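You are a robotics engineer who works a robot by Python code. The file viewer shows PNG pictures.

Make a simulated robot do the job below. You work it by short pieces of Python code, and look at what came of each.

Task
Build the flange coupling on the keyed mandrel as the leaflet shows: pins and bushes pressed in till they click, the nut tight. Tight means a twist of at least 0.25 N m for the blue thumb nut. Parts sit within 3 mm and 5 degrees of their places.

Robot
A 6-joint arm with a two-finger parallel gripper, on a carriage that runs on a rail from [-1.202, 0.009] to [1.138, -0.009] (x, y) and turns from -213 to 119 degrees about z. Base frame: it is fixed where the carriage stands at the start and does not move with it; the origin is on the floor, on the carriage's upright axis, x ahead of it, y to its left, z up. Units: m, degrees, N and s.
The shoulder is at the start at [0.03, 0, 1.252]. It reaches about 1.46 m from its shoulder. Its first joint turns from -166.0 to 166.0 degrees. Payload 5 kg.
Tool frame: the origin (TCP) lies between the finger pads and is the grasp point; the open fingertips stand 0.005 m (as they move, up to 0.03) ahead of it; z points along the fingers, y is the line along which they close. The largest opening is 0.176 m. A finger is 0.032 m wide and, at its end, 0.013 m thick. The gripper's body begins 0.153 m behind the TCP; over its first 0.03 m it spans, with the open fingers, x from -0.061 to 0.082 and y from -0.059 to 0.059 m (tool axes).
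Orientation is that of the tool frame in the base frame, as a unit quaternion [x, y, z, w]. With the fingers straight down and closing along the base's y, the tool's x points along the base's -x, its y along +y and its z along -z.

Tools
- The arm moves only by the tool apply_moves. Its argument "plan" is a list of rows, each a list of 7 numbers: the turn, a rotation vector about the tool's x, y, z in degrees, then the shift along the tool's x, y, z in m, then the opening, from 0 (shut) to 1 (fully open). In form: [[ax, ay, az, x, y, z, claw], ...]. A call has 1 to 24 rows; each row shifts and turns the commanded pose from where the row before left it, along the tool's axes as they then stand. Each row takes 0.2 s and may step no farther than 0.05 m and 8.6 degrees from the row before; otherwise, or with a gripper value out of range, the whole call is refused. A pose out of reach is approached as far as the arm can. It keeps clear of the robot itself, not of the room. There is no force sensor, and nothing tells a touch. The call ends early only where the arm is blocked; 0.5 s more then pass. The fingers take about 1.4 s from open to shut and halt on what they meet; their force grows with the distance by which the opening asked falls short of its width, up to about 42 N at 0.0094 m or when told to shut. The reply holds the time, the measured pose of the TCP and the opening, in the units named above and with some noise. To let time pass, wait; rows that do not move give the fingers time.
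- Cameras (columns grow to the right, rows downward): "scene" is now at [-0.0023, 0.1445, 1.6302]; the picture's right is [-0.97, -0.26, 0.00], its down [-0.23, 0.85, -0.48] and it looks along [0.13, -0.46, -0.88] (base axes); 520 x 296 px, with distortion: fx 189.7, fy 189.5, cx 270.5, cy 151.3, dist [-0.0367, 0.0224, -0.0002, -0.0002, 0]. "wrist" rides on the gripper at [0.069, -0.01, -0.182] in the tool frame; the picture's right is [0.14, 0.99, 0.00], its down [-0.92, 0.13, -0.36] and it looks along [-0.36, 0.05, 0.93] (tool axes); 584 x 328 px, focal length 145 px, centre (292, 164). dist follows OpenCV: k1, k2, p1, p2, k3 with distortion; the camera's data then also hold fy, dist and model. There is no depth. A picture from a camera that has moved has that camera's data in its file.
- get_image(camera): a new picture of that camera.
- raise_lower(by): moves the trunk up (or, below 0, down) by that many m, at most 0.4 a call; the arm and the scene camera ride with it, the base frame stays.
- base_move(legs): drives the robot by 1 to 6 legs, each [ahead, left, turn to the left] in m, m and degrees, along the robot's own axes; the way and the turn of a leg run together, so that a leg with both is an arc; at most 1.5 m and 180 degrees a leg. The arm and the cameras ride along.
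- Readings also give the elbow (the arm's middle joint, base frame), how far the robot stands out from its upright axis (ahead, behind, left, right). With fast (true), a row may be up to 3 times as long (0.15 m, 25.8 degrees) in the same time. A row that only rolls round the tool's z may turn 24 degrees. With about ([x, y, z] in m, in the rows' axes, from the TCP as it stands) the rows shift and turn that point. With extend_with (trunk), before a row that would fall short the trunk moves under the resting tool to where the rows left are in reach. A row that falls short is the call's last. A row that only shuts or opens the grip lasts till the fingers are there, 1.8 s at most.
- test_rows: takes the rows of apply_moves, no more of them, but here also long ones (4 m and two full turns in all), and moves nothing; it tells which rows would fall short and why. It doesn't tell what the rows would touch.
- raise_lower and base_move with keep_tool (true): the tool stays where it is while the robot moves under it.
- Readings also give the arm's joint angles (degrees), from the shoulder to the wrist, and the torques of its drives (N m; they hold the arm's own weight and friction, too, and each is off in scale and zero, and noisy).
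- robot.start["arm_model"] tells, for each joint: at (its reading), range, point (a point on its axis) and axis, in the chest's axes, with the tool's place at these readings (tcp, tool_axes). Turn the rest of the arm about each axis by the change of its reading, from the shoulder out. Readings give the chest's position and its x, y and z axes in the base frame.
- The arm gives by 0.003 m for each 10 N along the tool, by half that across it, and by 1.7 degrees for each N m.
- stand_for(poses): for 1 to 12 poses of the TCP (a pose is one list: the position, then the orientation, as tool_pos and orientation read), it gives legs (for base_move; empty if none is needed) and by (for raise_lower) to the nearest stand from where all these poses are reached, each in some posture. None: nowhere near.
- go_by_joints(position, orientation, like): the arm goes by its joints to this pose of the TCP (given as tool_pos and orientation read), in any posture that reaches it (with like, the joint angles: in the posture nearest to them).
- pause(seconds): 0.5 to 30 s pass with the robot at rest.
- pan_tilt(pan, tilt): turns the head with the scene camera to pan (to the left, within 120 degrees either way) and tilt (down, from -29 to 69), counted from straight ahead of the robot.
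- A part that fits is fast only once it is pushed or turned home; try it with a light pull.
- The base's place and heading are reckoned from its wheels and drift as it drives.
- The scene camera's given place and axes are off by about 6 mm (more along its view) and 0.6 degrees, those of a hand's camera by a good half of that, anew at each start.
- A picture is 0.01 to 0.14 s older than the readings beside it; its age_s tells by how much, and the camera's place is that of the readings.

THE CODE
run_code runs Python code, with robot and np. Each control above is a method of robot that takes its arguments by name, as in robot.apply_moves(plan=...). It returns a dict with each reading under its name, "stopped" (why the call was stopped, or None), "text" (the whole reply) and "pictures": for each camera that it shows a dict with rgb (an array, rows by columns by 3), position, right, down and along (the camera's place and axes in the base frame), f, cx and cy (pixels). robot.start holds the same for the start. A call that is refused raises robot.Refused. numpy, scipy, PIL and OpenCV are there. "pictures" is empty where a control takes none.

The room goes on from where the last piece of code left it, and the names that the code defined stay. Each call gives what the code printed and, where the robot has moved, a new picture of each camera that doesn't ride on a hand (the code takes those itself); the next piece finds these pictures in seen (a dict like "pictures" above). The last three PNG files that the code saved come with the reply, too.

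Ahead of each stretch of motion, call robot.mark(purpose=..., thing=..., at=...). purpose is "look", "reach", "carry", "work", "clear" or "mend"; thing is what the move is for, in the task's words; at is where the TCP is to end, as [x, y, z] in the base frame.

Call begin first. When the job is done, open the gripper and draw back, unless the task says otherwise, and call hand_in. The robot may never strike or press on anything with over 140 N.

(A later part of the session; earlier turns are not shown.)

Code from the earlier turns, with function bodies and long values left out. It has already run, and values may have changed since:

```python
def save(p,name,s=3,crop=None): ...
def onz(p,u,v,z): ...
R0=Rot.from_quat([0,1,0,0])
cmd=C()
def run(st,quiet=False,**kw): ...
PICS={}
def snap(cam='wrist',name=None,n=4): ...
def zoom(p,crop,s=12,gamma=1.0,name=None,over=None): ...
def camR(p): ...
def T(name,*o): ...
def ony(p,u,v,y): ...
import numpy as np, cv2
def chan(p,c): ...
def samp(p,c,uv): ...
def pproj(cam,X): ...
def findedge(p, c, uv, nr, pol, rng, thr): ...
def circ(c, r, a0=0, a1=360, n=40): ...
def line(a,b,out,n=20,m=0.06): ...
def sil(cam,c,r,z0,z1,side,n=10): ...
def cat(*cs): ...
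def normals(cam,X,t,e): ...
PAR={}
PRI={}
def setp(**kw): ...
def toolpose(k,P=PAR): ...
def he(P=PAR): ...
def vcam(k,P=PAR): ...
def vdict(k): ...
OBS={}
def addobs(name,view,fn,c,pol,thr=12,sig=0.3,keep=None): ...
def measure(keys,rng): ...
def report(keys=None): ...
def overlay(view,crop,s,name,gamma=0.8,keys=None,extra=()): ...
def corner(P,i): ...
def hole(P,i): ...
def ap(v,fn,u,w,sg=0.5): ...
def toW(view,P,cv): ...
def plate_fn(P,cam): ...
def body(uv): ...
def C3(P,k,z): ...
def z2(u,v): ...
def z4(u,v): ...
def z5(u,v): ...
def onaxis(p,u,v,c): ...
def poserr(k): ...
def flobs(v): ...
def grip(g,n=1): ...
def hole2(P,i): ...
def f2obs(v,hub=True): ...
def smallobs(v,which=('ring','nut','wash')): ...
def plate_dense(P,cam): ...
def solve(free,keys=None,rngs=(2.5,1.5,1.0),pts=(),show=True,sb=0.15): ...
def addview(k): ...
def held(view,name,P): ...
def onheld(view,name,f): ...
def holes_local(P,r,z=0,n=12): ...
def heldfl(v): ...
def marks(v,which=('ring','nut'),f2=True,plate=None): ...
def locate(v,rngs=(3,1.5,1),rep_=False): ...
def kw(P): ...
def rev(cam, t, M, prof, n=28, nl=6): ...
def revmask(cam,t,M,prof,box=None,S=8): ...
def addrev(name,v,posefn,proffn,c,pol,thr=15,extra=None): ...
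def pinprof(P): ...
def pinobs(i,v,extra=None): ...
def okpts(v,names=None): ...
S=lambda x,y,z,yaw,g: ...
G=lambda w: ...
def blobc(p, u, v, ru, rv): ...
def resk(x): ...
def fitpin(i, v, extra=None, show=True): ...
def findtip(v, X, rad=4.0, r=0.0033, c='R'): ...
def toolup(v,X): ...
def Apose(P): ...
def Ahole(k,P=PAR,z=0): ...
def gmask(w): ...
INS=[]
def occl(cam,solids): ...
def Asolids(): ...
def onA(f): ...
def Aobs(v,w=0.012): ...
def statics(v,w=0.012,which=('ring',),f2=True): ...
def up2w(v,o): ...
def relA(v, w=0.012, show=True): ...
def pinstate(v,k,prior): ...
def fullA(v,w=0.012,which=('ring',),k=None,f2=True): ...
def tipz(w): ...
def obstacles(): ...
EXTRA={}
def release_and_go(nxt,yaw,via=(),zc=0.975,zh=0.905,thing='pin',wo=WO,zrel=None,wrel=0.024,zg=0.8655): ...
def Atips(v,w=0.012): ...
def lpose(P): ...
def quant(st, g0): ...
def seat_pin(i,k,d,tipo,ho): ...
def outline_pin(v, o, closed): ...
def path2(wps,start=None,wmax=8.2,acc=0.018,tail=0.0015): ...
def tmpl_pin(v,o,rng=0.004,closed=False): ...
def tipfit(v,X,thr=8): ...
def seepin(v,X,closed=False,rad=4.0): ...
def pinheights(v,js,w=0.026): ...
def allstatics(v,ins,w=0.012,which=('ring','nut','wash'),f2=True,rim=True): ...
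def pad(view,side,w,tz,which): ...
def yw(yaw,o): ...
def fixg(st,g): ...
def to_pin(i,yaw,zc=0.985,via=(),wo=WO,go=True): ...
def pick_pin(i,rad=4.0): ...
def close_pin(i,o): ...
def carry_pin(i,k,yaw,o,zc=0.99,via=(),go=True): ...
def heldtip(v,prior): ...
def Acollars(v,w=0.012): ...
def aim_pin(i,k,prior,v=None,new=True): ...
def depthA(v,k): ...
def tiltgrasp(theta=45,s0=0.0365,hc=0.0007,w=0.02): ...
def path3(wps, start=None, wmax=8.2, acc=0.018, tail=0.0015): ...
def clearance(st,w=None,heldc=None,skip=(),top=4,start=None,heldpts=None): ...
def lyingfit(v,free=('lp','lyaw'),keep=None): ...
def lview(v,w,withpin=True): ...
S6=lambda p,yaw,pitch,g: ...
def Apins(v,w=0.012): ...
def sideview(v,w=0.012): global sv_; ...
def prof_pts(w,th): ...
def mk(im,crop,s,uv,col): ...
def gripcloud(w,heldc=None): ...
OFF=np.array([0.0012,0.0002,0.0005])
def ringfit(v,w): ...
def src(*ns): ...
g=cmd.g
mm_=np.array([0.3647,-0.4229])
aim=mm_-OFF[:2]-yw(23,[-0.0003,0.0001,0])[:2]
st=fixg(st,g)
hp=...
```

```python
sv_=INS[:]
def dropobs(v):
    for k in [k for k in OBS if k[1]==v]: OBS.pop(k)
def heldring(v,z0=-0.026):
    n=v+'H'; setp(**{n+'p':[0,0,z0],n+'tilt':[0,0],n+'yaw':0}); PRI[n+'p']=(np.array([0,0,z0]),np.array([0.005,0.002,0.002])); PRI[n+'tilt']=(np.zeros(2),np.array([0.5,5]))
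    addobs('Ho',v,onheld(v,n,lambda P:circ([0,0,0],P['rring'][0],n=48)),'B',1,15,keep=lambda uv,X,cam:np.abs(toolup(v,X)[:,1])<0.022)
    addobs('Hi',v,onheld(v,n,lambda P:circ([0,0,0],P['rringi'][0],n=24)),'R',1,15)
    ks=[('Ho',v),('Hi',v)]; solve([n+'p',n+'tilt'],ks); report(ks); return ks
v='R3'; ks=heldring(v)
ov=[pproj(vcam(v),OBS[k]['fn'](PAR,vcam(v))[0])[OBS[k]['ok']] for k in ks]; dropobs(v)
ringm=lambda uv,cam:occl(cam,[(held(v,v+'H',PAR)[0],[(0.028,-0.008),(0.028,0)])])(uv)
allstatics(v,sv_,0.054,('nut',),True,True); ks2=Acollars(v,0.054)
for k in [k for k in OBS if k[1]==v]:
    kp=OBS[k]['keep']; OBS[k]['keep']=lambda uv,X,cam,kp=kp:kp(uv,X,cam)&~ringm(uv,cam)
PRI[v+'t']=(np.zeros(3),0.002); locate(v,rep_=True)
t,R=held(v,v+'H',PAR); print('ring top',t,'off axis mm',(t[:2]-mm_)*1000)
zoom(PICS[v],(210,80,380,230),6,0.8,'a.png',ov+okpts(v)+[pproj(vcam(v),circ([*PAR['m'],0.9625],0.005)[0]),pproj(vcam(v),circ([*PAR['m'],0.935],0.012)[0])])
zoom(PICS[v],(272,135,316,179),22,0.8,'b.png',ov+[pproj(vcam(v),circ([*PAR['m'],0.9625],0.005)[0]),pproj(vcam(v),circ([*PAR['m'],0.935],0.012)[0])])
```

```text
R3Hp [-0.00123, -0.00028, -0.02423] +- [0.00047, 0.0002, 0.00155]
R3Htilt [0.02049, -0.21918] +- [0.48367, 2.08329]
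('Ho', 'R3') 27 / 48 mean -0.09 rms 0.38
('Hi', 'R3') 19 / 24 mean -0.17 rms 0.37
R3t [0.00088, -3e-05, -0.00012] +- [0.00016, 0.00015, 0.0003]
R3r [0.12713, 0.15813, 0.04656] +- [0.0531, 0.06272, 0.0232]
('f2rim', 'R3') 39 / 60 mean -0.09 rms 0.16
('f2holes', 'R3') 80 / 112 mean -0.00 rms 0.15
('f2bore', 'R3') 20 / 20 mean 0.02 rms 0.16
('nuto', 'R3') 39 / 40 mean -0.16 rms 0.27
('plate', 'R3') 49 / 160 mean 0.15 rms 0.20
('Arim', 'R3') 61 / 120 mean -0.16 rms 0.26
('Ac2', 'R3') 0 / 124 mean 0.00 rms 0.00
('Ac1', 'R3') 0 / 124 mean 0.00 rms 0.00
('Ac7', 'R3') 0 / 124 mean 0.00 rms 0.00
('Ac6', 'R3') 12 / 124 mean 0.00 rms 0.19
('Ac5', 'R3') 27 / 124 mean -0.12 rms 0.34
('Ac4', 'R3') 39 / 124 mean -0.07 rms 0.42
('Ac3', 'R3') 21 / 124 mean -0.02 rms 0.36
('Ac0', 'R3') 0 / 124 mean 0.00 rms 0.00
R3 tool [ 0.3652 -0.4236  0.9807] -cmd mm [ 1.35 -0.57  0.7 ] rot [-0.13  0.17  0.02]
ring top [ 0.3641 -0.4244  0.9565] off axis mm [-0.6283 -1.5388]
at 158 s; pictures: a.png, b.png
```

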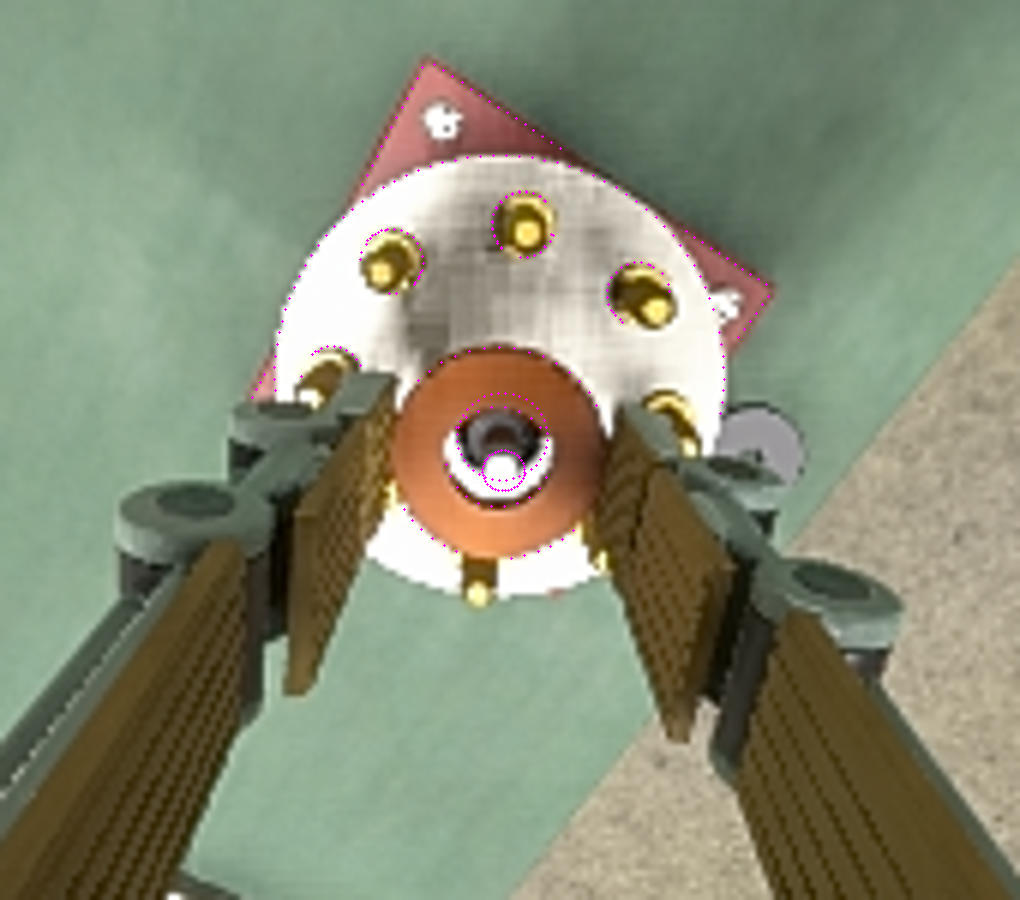

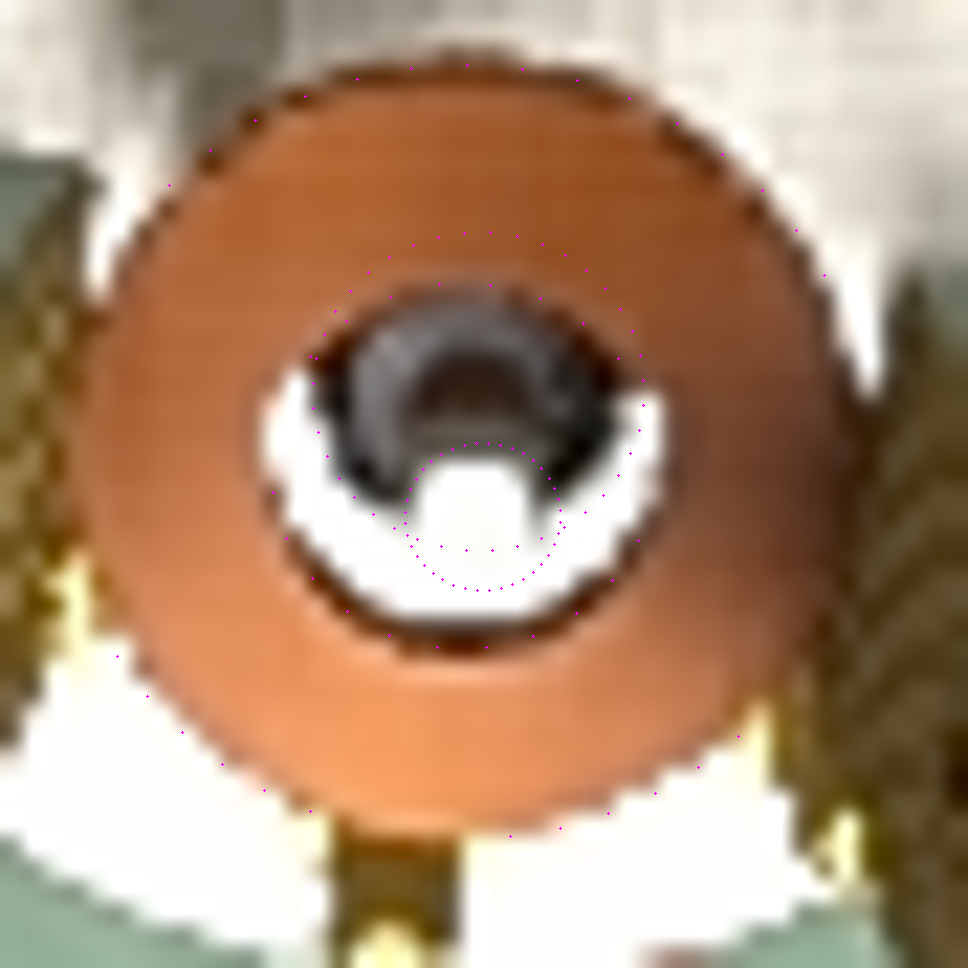

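```python
dropobs('R3'); g=cmd.g
aim=cmd.p[:2]+np.array([-0.0001,0.0006])
st=fixg(path2([(aim[0],aim[1],0.974,23,g,0.006,0.002),(aim[0],aim[1],0.955,23,g,0.007,0)],tail=0),g)
r=run(st)
v='R4'; snap('wrist',v,4); addview(v); ks=heldring(v); dropobs(v)
zoom(PICS[v],(210,80,380,230),6,0.8,'a.png')
```

```text
t 158.7 pos [0.3643, -0.4231, 0.9536] err mm [ 0.6 -0.6 -1.4] rot err [-0.14  0.09 -0.04] w 0.0528 q [31.1, 37.9, 0.0, 89.6, -0.2, 52.5, -53.6] tq [1.1, -80.46, 1.02, -22.64, 0.09, -1.08, 0.23] chest 1.0523
R4Hp [-0.00133, -0.00044, -0.02514] +- [0.00046, 0.00017, 0.00156]
R4Htilt [0.1257, -0.77864] +- [0.48156, 2.08546]
('Ho', 'R4') 28 / 48 mean -0.13 rms 0.37
('Hi', 'R4') 19 / 24 mean 0.21 rms 0.48
at 159 s; pictures: scene, a.png
```

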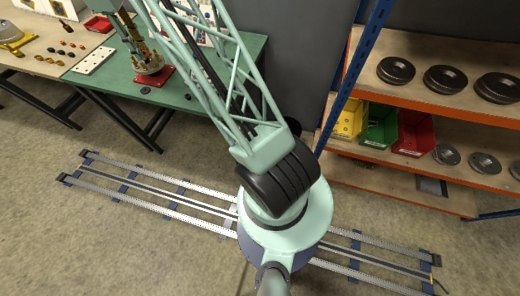

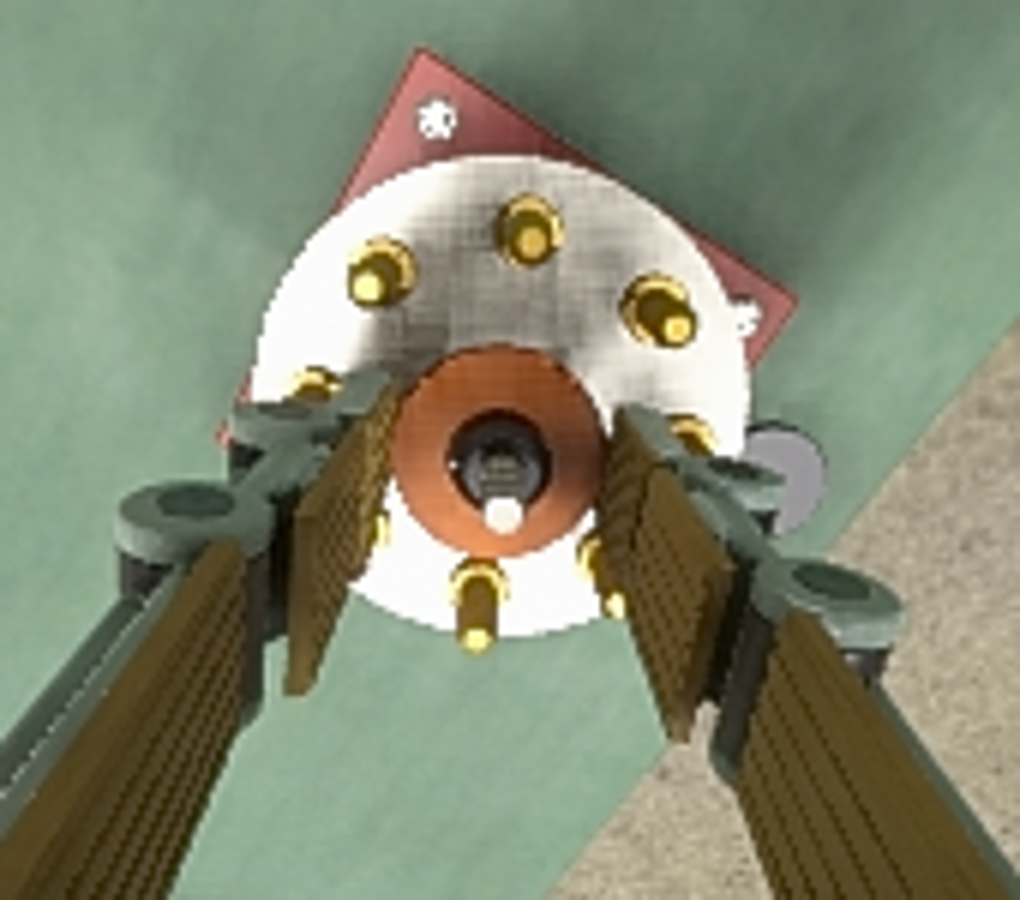

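```python
st=fixg(path2([(aim[0],aim[1],0.9282,23,g,0.012,0)]),g); clearance(st,w=0.057,skip=('shaft','stud'))
r=run(st)
v='R5'; snap('wrist',v,4); addview(v); ks=heldring(v); dropobs(v)
ks2=Aobs(v,0.054); OBS.pop(ks2[1]); Acollars(v,0.054); PRI[v+'t']=(np.zeros(3),0.002); locate(v); dropobs(v)
zoom(PICS[v],(210,80,380,230),6,0.8,'a.png')
```

```text
4 rows; clearance mm [('inc2', 3.1, 3), ('in2', 3.5, 0), ('inc6', 4.1, 3), ('in6', 5.7, 3)]
t 159.8 pos [0.3636, -0.4241, 0.9293] err mm [-0.1 -1.6  1.1] rot err [-0.11 -0.02 -0.04] w 0.0528 q [31.0, 39.0, 0.0, 90.8, -0.2, 50.2, -53.6] tq [-1.08, -74.81, 0.34, -20.36, 0.67, -0.18, 0.14] chest 1.0523
R5Hp [-0.00123, 5e-05, -0.02553] +- [0.00048, 0.00019, 0.0016]
R5Htilt [0.03978, -0.65538] +- [0.48249, 2.14197]
('Ho', 'R5') 27 / 48 mean -0.14 rms 0.44
('Hi', 'R5') 17 / 24 mean 0.25 rms 0.50
R5t [0.00087, -0.00023, -0.00033] +- [0.00011, 0.00011, 0.00063]
R5r [0.01612, 0.00887, 0.02506] +- [0.07925, 0.07965, 0.07158]
R5 tool [ 0.3645 -0.4236  0.929 ] -cmd mm [ 0.8  -1.11  0.84] rot [-0.08  0.01  0.05]
at 160 s; pictures: scene, a.png
```

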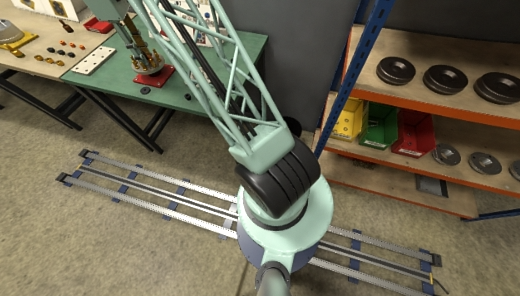

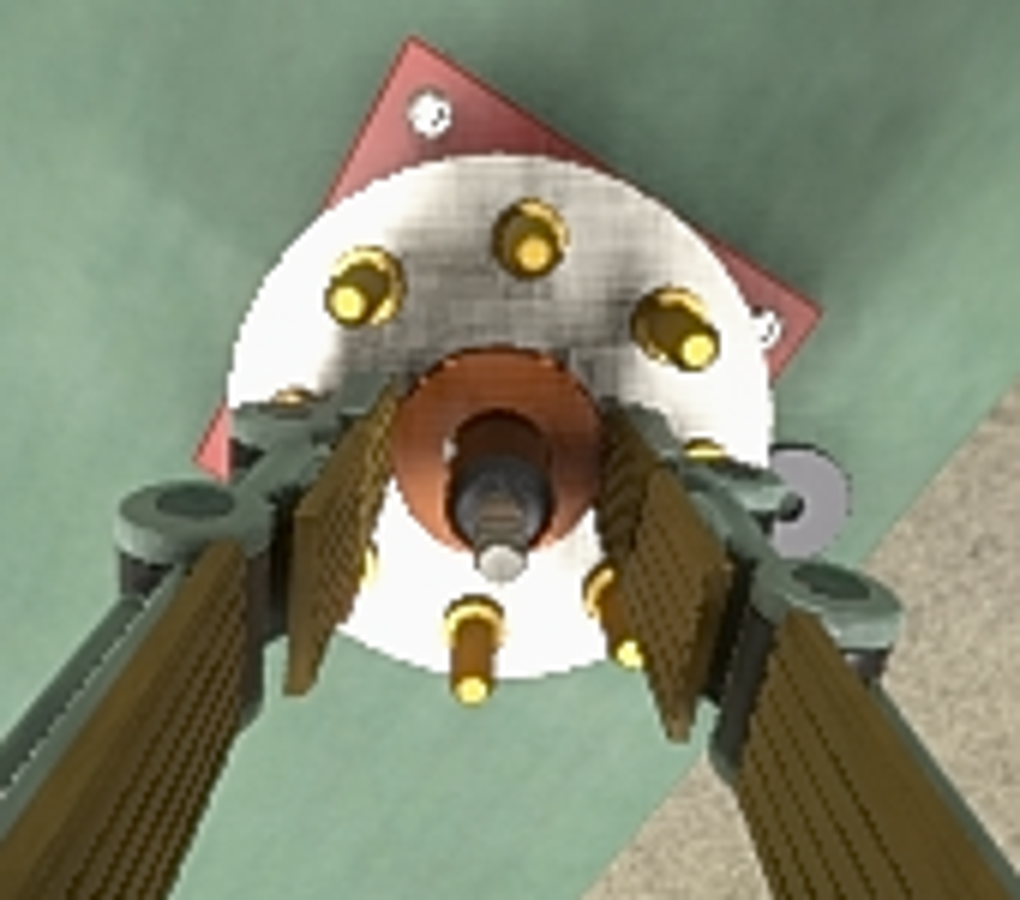

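```python
robot.mark(purpose='clear',thing='orange ring',at=[float(aim[0]),float(aim[1]),0.97])
r=run([S(aim[0],aim[1],0.9297,23,G(0.058))]*3)
v='R6'; snap('wrist',v,4); addview(v)
zoom(PICS[v],(210,80,380,230),6,0.8,'a.png')
```

```text
t 160.4 pos [0.3629, -0.4216, 0.9306] err mm [-0.8  0.9  0.9] rot err [0.   0.   0.07] w 0.0577 q [31.0, 39.0, 0.0, 90.8, -0.1, 50.3, -53.7] tq [0.43, -80.15, 0.15, -22.68, 0.44, -1.09, 0.24] chest 1.0523
at 160 s; pictures: scene, a.png
```

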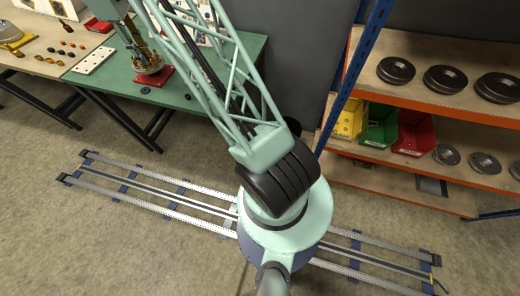

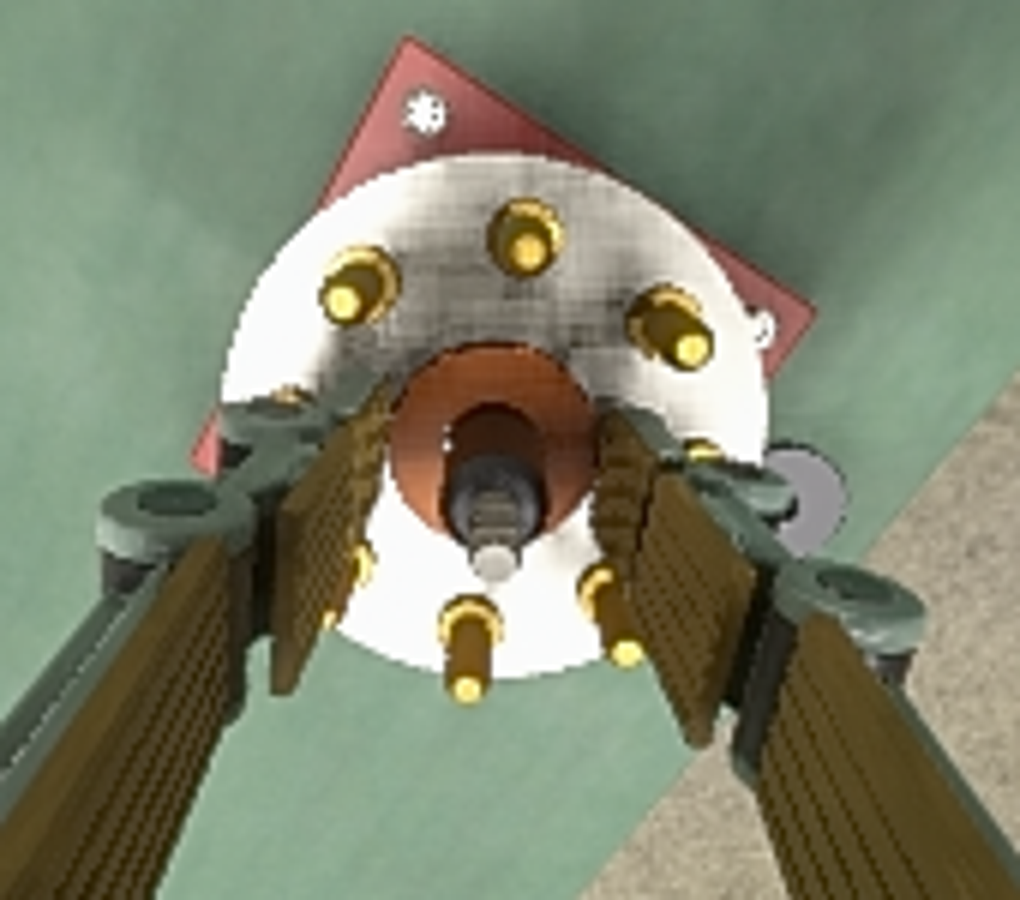

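```python
v='R6'; ks2=Aobs(v,0.058); OBS.pop(ks2[1]); Acollars(v,0.058); PRI[v+'t']=(np.zeros(3),0.002); locate(v); dropobs(v)
setp(ringA=[*mm_,0.898]); PRI['ringA']=(PAR['ringA'].copy(),np.array([0.0007,0.0007,0.01]))
addobs('ro',v,lambda P,cam:circ(P['ringA'],0.027,n=60),'B',1,15,keep=lambda uv,X,cam:(np.abs(toolup(v,X)[:,1])<0.02)&((toolup(v,X)[:,0]<0)|(np.abs(toolup(v,X)[:,1])>0.014)))
solve(['ringA'],[('ro',v)]); report([('ro',v)]); dropobs(v)
f2=PAR['f2']; g=cmd.g; tg=f2-OFF[:2]
EXTRA.clear(); EXTRA['hub2']=(*f2,0.025,0.858); EXTRA['disc2']=(*f2,0.07,0.83)
robot.mark(purpose='reach',thing='upper flange',at=[float(tg[0]),float(tg[1]),0.865])
st=path2([(aim[0],aim[1],0.985,23,g,0.02,0.018),(0.27,-0.44,0.99,14,G(0.066),0.045,0.04),(tg[0],tg[1],0.95,4.5,G(0.072),0.045,0.03),(tg[0],tg[1],0.905,4.5,G(0.072),0.025,0)])
st=quant(st,g); clearance(st)
for s in st: print(np.round(s,4))
```

```text
R6t [0.00067, -0.00139, -0.00027] +- [0.00011, 0.00011, 0.00065]
R6r [0.00799, 0.00876, 0.02323] +- [0.07935, 0.07966, 0.07246]
R6 tool [ 0.3642 -0.4224  0.9295] -cmd mm [ 0.45  0.06 -0.24] rot [-0.02  0.07  0.17]
ringA [0.3641, -0.42399, 0.89542] +- [0.00041, 0.00031, 0.0016]
('ro', 'R6') 21 / 60 mean -0.23 rms 0.31
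11 rows; clearance mm [('in2', 3.0, 0), ('in6', 5.3, 0), ('inc2', 7.2, 0), ('inc6', 7.5, 0)]
[ 0.3637 -0.4225  0.9451 23.      0.      0.3295]
[ 0.3637 -0.4225  0.9646 23.      0.      0.3295]
[ 0.3522 -0.4246  0.9849 21.8972  0.      0.3295]
[ 0.3121 -0.4321  0.9878 18.0475  0.      0.3546]
[ 0.2691 -0.4397  0.9863 14.1165  0.      0.3546]
[ 0.2271 -0.4459  0.9762 10.7249  0.      0.4091]
[ 0.1858 -0.4516  0.9629  7.572   0.      0.4091]
[ 0.152  -0.4563  0.9438  4.9884  0.      0.4091]
[ 0.1456 -0.4572  0.9174  4.5     0.      0.4091]
[ 0.1456 -0.4572  0.9065  4.5     0.      0.4091]
[ 0.1456 -0.4572  0.905   4.5     0.      0.4091]
at 160 s; pictures: none, as the robot has not moved
```

```python
r=run(st)
v='F0'; snap('wrist',v,8); addview(v)
save(PICS[v],'a.png',2.5)
```

```text
t 163.0 pos [0.1451, -0.4566, 0.9041] err mm [-0.5  0.6 -0.9] rot err [-0.34 -0.01  0.31] w 0.0721 q [43.0, 30.1, 0.0, 114.0, -0.2, 35.6, -47.3] tq [1.65, -65.51, -0.28, -19.16, 0.25, -1.15, 0.22] chest 1.0523
at 163 s; pictures: scene, a.png
```

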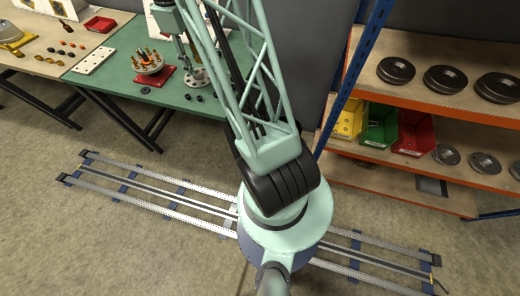

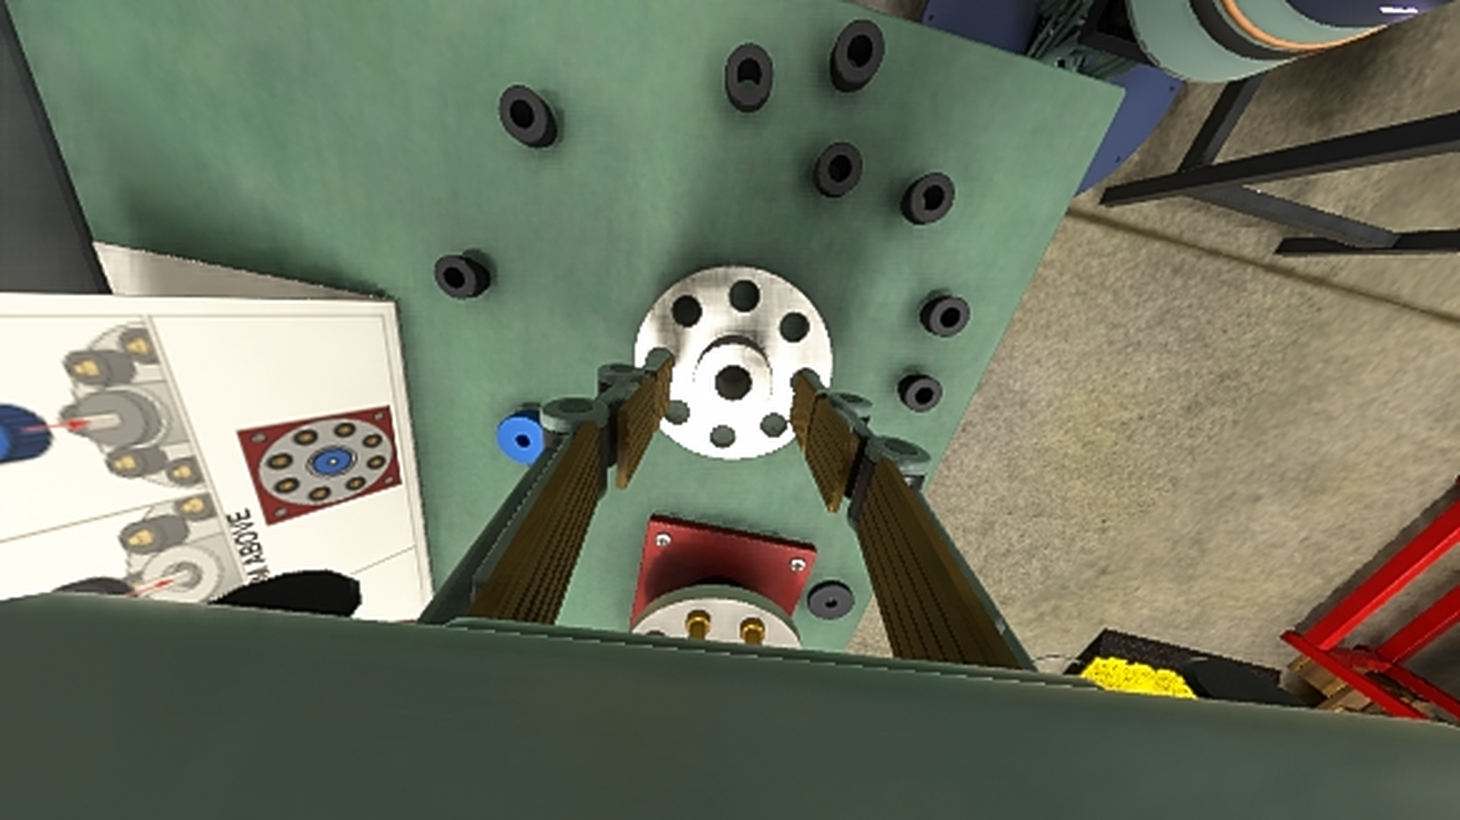

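```python
v='F0'; f2obs(v); smallobs(v,('nut',)); gm=gmask(0.072)
# finger mask only
def fmask(w,v=None):
    def f(uv,X=None,cam=None):
        if v is None: return gmask(w)(uv)
        t,R=toolpose(v); U=R*R0.inv(); tz=tipz(w); bad=np.zeros(len(uv),bool)
        for sd in (-1,1):
            for (u0,th0),(u1,th1) in [((0,.014),(.028,.015)),((.028,.015),(.04,.031)),((.04,.031),(.1,.034)),((.1,.034),(.17,.04))]:
                P_=np.array([[x,sd*(w/2-0.0005+y),-(tz+0.001-u)] for x in (-.0175,.0175) for u,th in((u0,th0),(u1,th1)) for y in (0,th)])
                h=cv2.convexHull(pproj(vcam(v),t+U.apply(P_)).astype(np.float32))
                bad|=np.array([cv2.pointPolygonTest(h,(float(a),float(b)),True)>-1.0 for a,b in uv])
        return ~bad&body(uv)
    return f
fm=fmask(0.072,v); hub=[([*PAR['f2'],0],[(0.026,0.83),(0.026,0.858)])]
for k in [k for k in OBS if k[1]==v]:
    OBS[k]['keep']=(lambda uv,X,cam:fm(uv)&~occl(cam,hub)(uv)) if k[0] in('f2rim','f2holes') else fm
PRI[v+'t']=(np.zeros(3),0.002); locate(v,rep_=True)
print('hub in tool',toolup(v,[*PAR['f2'],0.8576])*1000)
zoom(PICS[v],(230,90,360,200),8,0.8,'a.png',okpts(v))
zoom(PICS[v],(270,0,400,175),6,0.5,'b.png')
zoom(PICS['R0'],(470,0,584,140),8,0.5,'c.png')
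```

```text
F0t [2e-05, -0.00112, 0.00053] +- [0.00015, 0.00013, 0.00042]
F0r [0.01497, 0.02288, -0.0269] +- [0.07683, 0.07605, 0.06512]
('f2rim', 'F0') 43 / 60 mean -0.08 rms 0.18
('f2holes', 'F0') 81 / 112 mean 0.07 rms 0.20
('f2bore', 'F0') 20 / 20 mean 0.30 rms 0.36
('nuto', 'F0') 0 / 40 mean 0.00 rms 0.00
F0 tool [ 0.1456 -0.4574  0.9044] -cmd mm [ 0.06 -0.19 -0.6 ] rot [-0.23 -0.06  0.29]
hub in tool [  1.1412   0.4796 -46.798 ]
at 163 s; pictures: a.png, b.png, c.png
```

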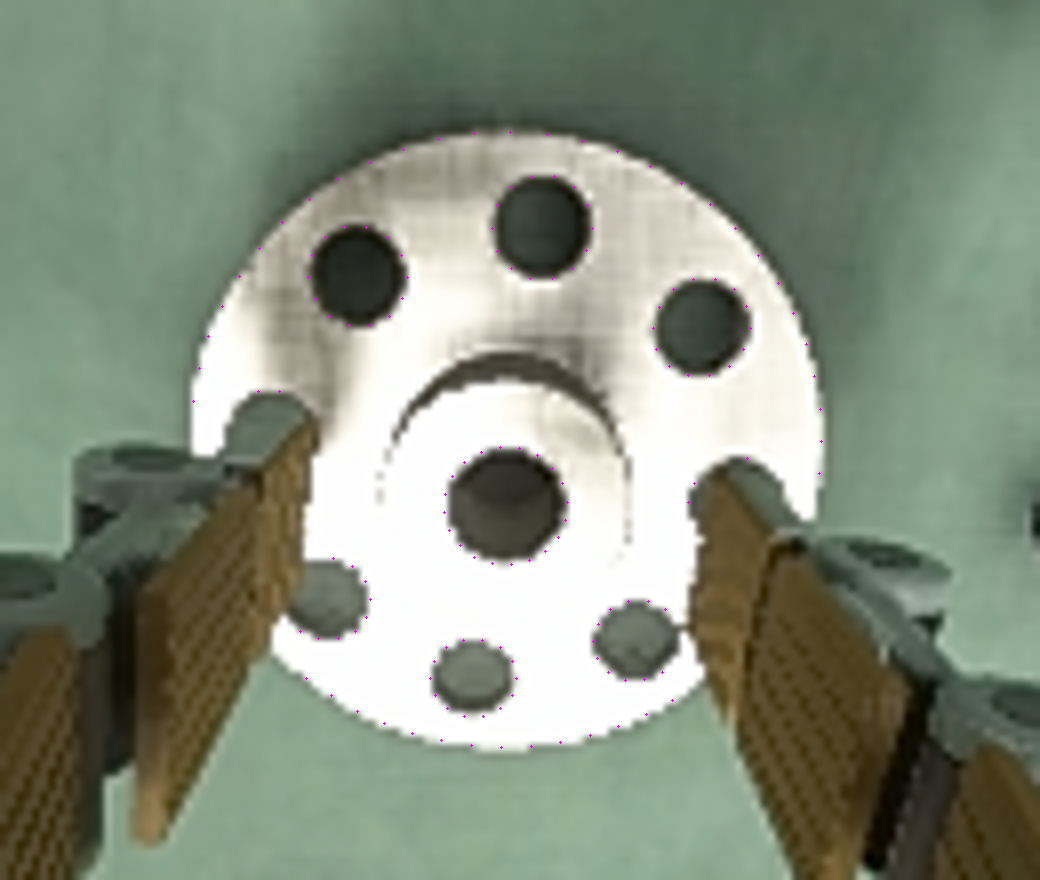

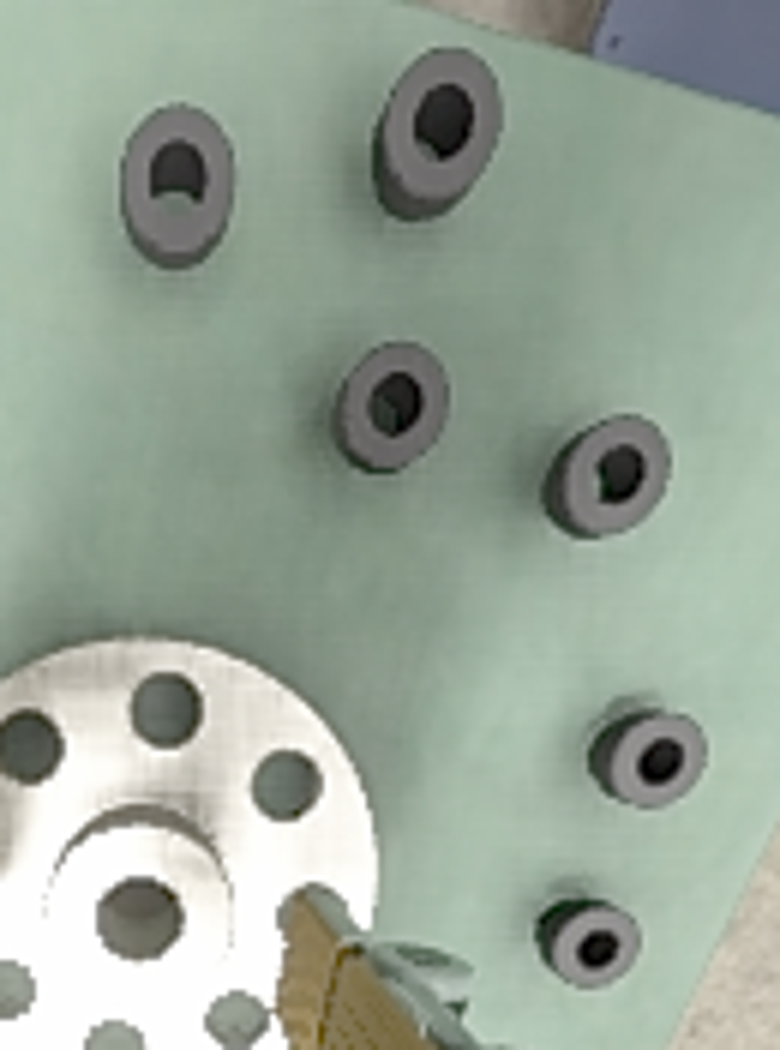

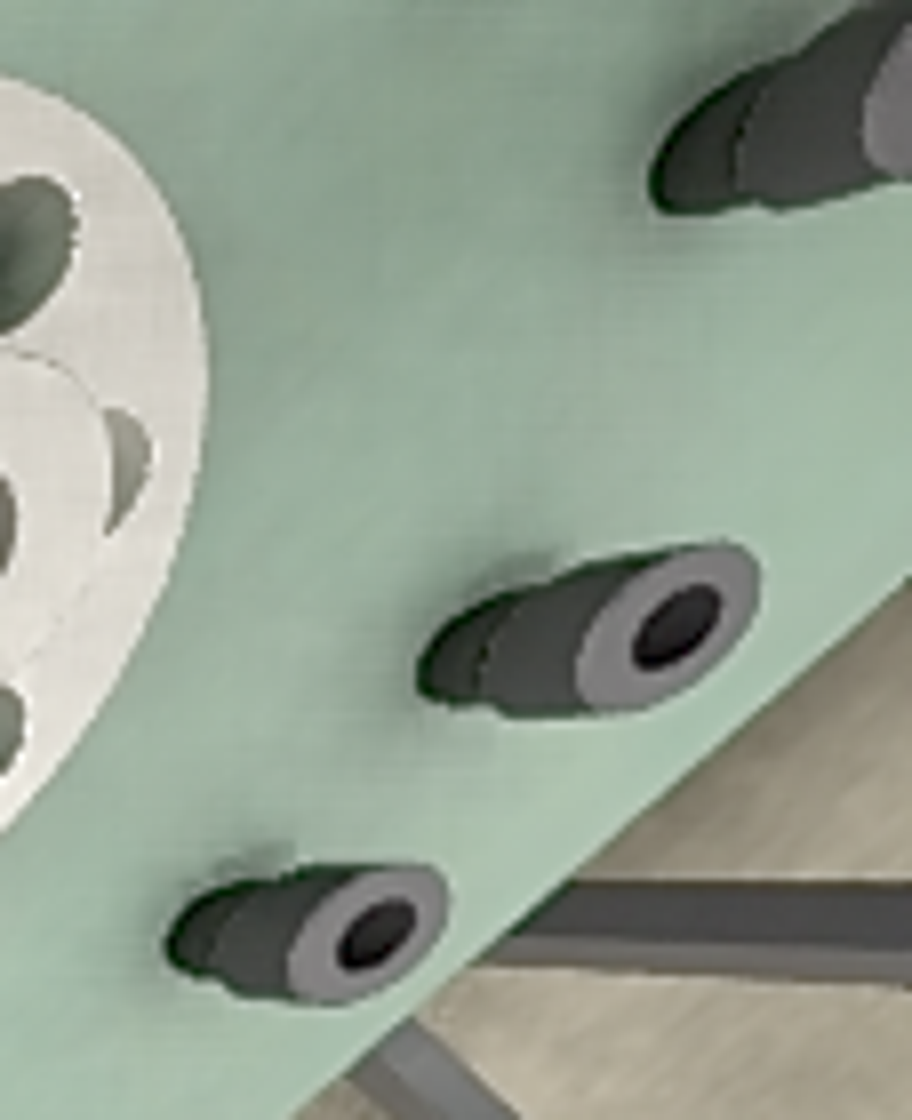

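```python
ZT=0.8178
B0={'b8':(0.134,-0.326),'b7':(0.081,-0.333),'b6':(0.022,-0.370),'b5':(0.019,-0.426),'b4':(-0.030,-0.433),'b3':(-0.010,-0.485),'b1':(0.033,-0.598),'b2':(0.125,-0.64)}
px={'b1':(524/2.5,114/2.5),'b2':(457/2.5,276/2.5),'b3':(749/2.5,72/2.5),'b4':(860/2.5,50/2.5),'b5':(839/2.5,167/2.5),'b6':(931/2.5,196/2.5),'b7':(949/2.5,316/2.5),'b8':(924/2.5,394/2.5)}
setp(bs=[0.010,0.012,0.013,0.028,0.0063])
for k,(u,w_) in px.items():
    Xb=onz(vdict('F0'),u,w_,ZT+0.028); setp(**{k:Xb[:2]}); print(k,Xb)
bprof=lambda P:[(P['bs'][0],0),(P['bs'][0],P['bs'][1]),(P['bs'][2],P['bs'][1]),(P['bs'][2],P['bs'][3])]
for v,w_ in (('R0',0.075),('R1',0.064)):
    allstatics(v,sv_,w_,('nut',),True,True); PRI[v+'t']=(np.zeros(3),0.002); locate(v)
v='R0'; cam=vcam(v)
zoom(PICS[v],(470,0,584,140),8,0.5,'c.png',[pproj(cam,rev(cam,np.array([*PAR[k],ZT]),np.eye(3),bprof(PAR))[0]) for k in px])
v='R1'; cam=vcam(v)
zoom(PICS[v],(470,0,584,140),8,0.5,'b.png',[pproj(cam,rev(cam,np.array([*PAR[k],ZT]),np.eye(3),bprof(PAR))[0]) for k in px])
```

```text
b1 [ 0.0298 -0.5971  0.8458]
b2 [ 0.1208 -0.6355  0.8458]
b3 [-0.013  -0.4852  0.8458]
b4 [-0.0336 -0.433   0.8458]
b5 [ 0.0162 -0.427   0.8458]
b6 [ 0.0181 -0.3719  0.8458]
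b7 [ 0.077  -0.3335  0.8458]
b8 [ 0.1288 -0.3277  0.8458]
R0t [0.00126, -0.00021, 0.00094] +- [0.0001, 0.00013, 0.00022]
R0r [-0.05308, 0.04653, 0.0985] +- [0.05534, 0.03939, 0.02755]
R0 tool [ 0.3451 -0.5737  0.8859] -cmd mm [0.46 0.39 0.92] rot [-0.18  0.06  0.12]
R1t [0.00155, -0.00021, 0.00047] +- [8e-05, 0.0001, 0.00016]
R1r [0.02695, -0.03753, 0.07514] +- [0.049, 0.02911, 0.02495]
R1 tool [ 0.3465 -0.574   0.8522] -cmd mm [0.82 0.18 0.8 ] rot [-0.19  0.06  0.1 ]
at 163 s; pictures: c.png, b.png
```

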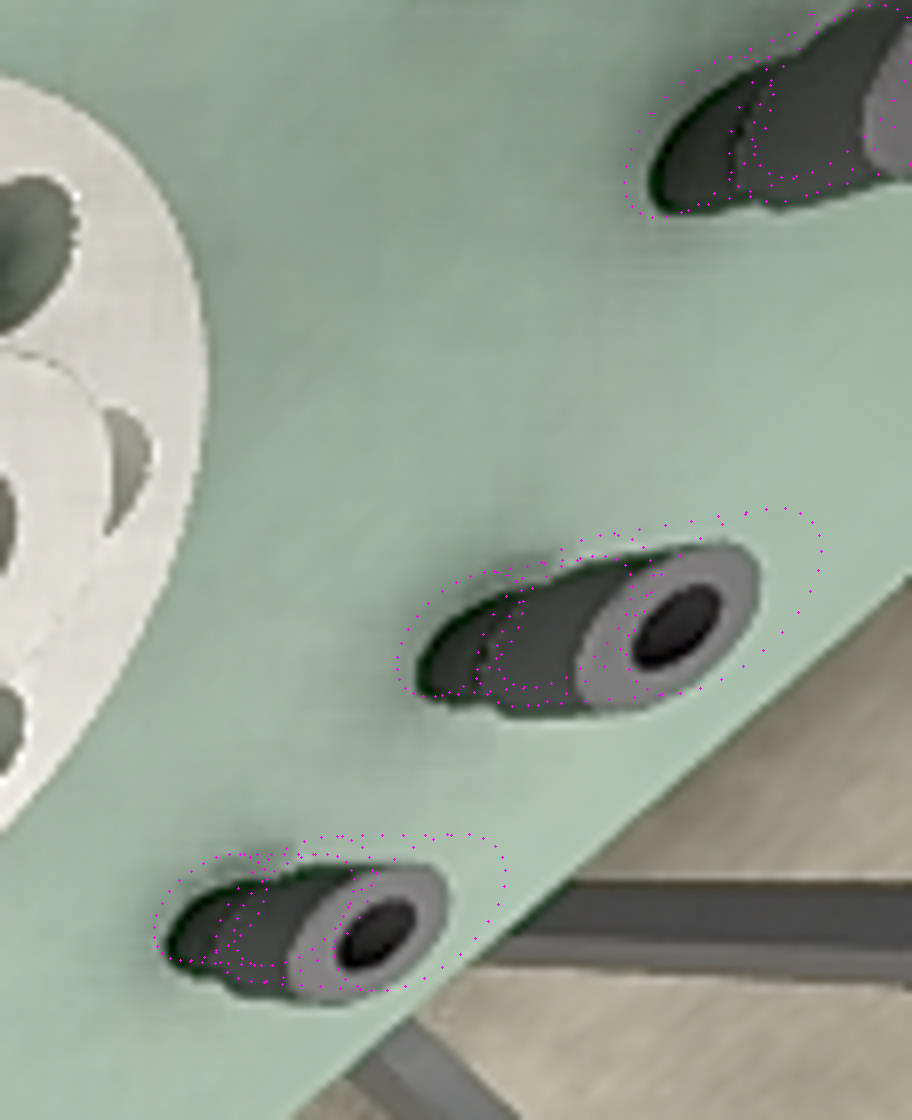

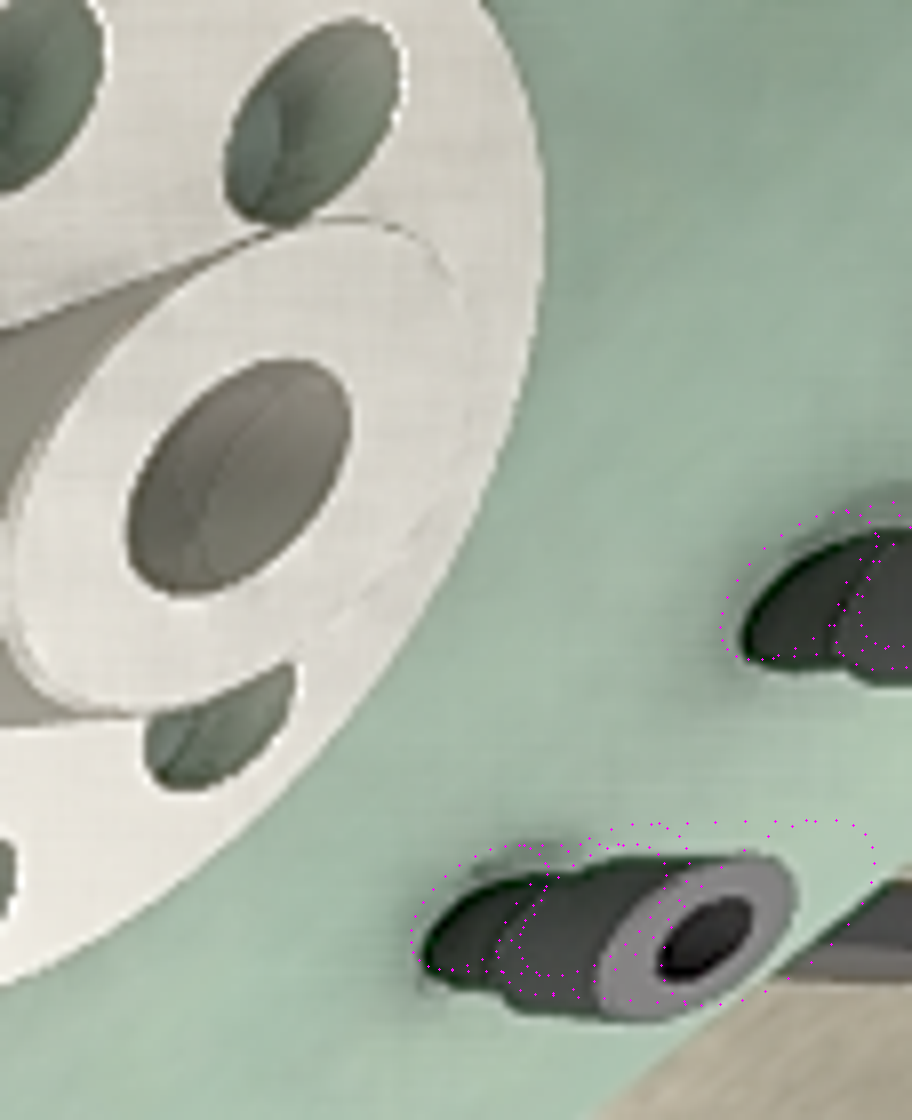

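```python
setp(bs=[0.010,0.011,0.013,0.024,0.0063],zt=ZT); 
for k,(u,w_) in px.items():
    Xb=onz(vdict('F0'),u,w_,ZT+0.024); setp(**{k:Xb[:2]})
def bushobs(v,names,w=None,top=True):
    cam=vcam(v); ks=[]
    for k in names:
        uv=pproj(cam,np.array([[*PAR[k],ZT+0.02]]))[0]
        if not(5<uv[0]<579 and 5<uv[1]<300): continue
        ex=(lambda uv,X,cam:fmask(w,v)(uv)) if w else None
        addrev('bo'+k,v,lambda P,k=k:(np.array([*P[k],P['zt'][0]]),np.eye(3)),bprof,'G',1,12,ex); ks.append(('bo'+k,v))
        if top:
            addobs('bi'+k,v,lambda P,cam,k=k:circ([*P[k],P['zt'][0]+P['bs'][3]],P['bs'][4],n=20),'R',1,10,keep=(lambda uv,X,cam:fmask(w,v)(uv)) if w else (lambda uv,X,cam:body(uv))); ks.append(('bi'+k,v))
    return ks
ks=bushobs('F0',px,0.072)+bushobs('R0',px)+bushobs('R1',px)+bushobs('R3',px)
PRI['zt']=(np.array([ZT]),0.0004)
solve(list(px),ks,(5,3),show=False)
solve(list(px)+['bs','zt'],ks,(3,2,1.5,1)); report(ks)
v='R0'; cam=vcam(v)
zoom(PICS[v],(470,0,584,140),8,0.5,'c.png',okpts(v,('bo','bi')))
v='F0'; zoom(PICS[v],(165,0,400,175),5,0.5,'b.png',okpts(v,('bo','bi')))
```

```text
b1 [0.02895, -0.60094] +- [7e-05, 9e-05]
b2 [0.12314, -0.64097] +- [9e-05, 0.00012]
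b3 [-0.01425, -0.48512] +- [9e-05, 7e-05]
b4 [-0.0357, -0.43202] +- [8e-05, 7e-05]
b5 [0.01533, -0.42517] +- [8e-05, 8e-05]
b6 [0.0174, -0.36815] +- [8e-05, 0.0001]
b7 [0.07755, -0.32914] +- [6e-05, 7e-05]
b8 [0.13103, -0.32361] +- [5e-05, 8e-05]
bs [0.00905, 0.01091, 0.0126, 0.02199, 0.00638] +- [0.0001, 0.00019, 6e-05, 0.00014, 6e-05]
zt [0.81826] +- [0.00014]
('bob1', 'F0') 48 / 136 mean -0.02 rms 0.17
('bib1', 'F0') 20 / 20 mean 0.01 rms 0.12
('bob2', 'F0') 49 / 136 mean -0.03 rms 0.26
('bib2', 'F0') 20 / 20 mean 0.10 rms 0.16
('bob3', 'F0') 46 / 136 mean -0.07 rms 0.16
('bib3', 'F0') 16 / 20 mean -0.04 rms 0.24
('bob4', 'F0') 46 / 136 mean -0.04 rms 0.17
('bib4', 'F0') 20 / 20 mean -0.06 rms 0.13
('bob5', 'F0') 44 / 136 mean -0.12 rms 0.18
('bib5', 'F0') 20 / 20 mean -0.07 rms 0.14
('bob6', 'F0') 48 / 136 mean -0.08 rms 0.18
('bib6', 'F0') 18 / 20 mean 0.05 rms 0.27
('bob7', 'F0') 50 / 136 mean -0.02 rms 0.21
('bib7', 'F0') 20 / 20 mean 0.06 rms 0.13
('bob8', 'F0') 50 / 136 mean 0.00 rms 0.18
('bib8', 'F0') 20 / 20 mean 0.10 rms 0.15
('bob7', 'R0') 57 / 136 mean 0.02 rms 0.35
('bib7', 'R0') 20 / 20 mean 0.05 rms 0.15
('bob8', 'R0') 58 / 136 mean 0.04 rms 0.27
('bib8', 'R0') 20 / 20 mean -0.01 rms 0.19
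('bob8', 'R1') 58 / 136 mean 0.01 rms 0.30
('bib8', 'R1') 20 / 20 mean 0.02 rms 0.28
('bob7', 'R3') 51 / 136 mean 0.03 rms 0.16
('bib7', 'R3') 20 / 20 mean 0.00 rms 0.19
('bob8', 'R3') 51 / 136 mean 0.01 rms 0.19
('bib8', 'R3') 20 / 20 mean 0.06 rms 0.14
at 163 s; pictures: c.png, b.png
```

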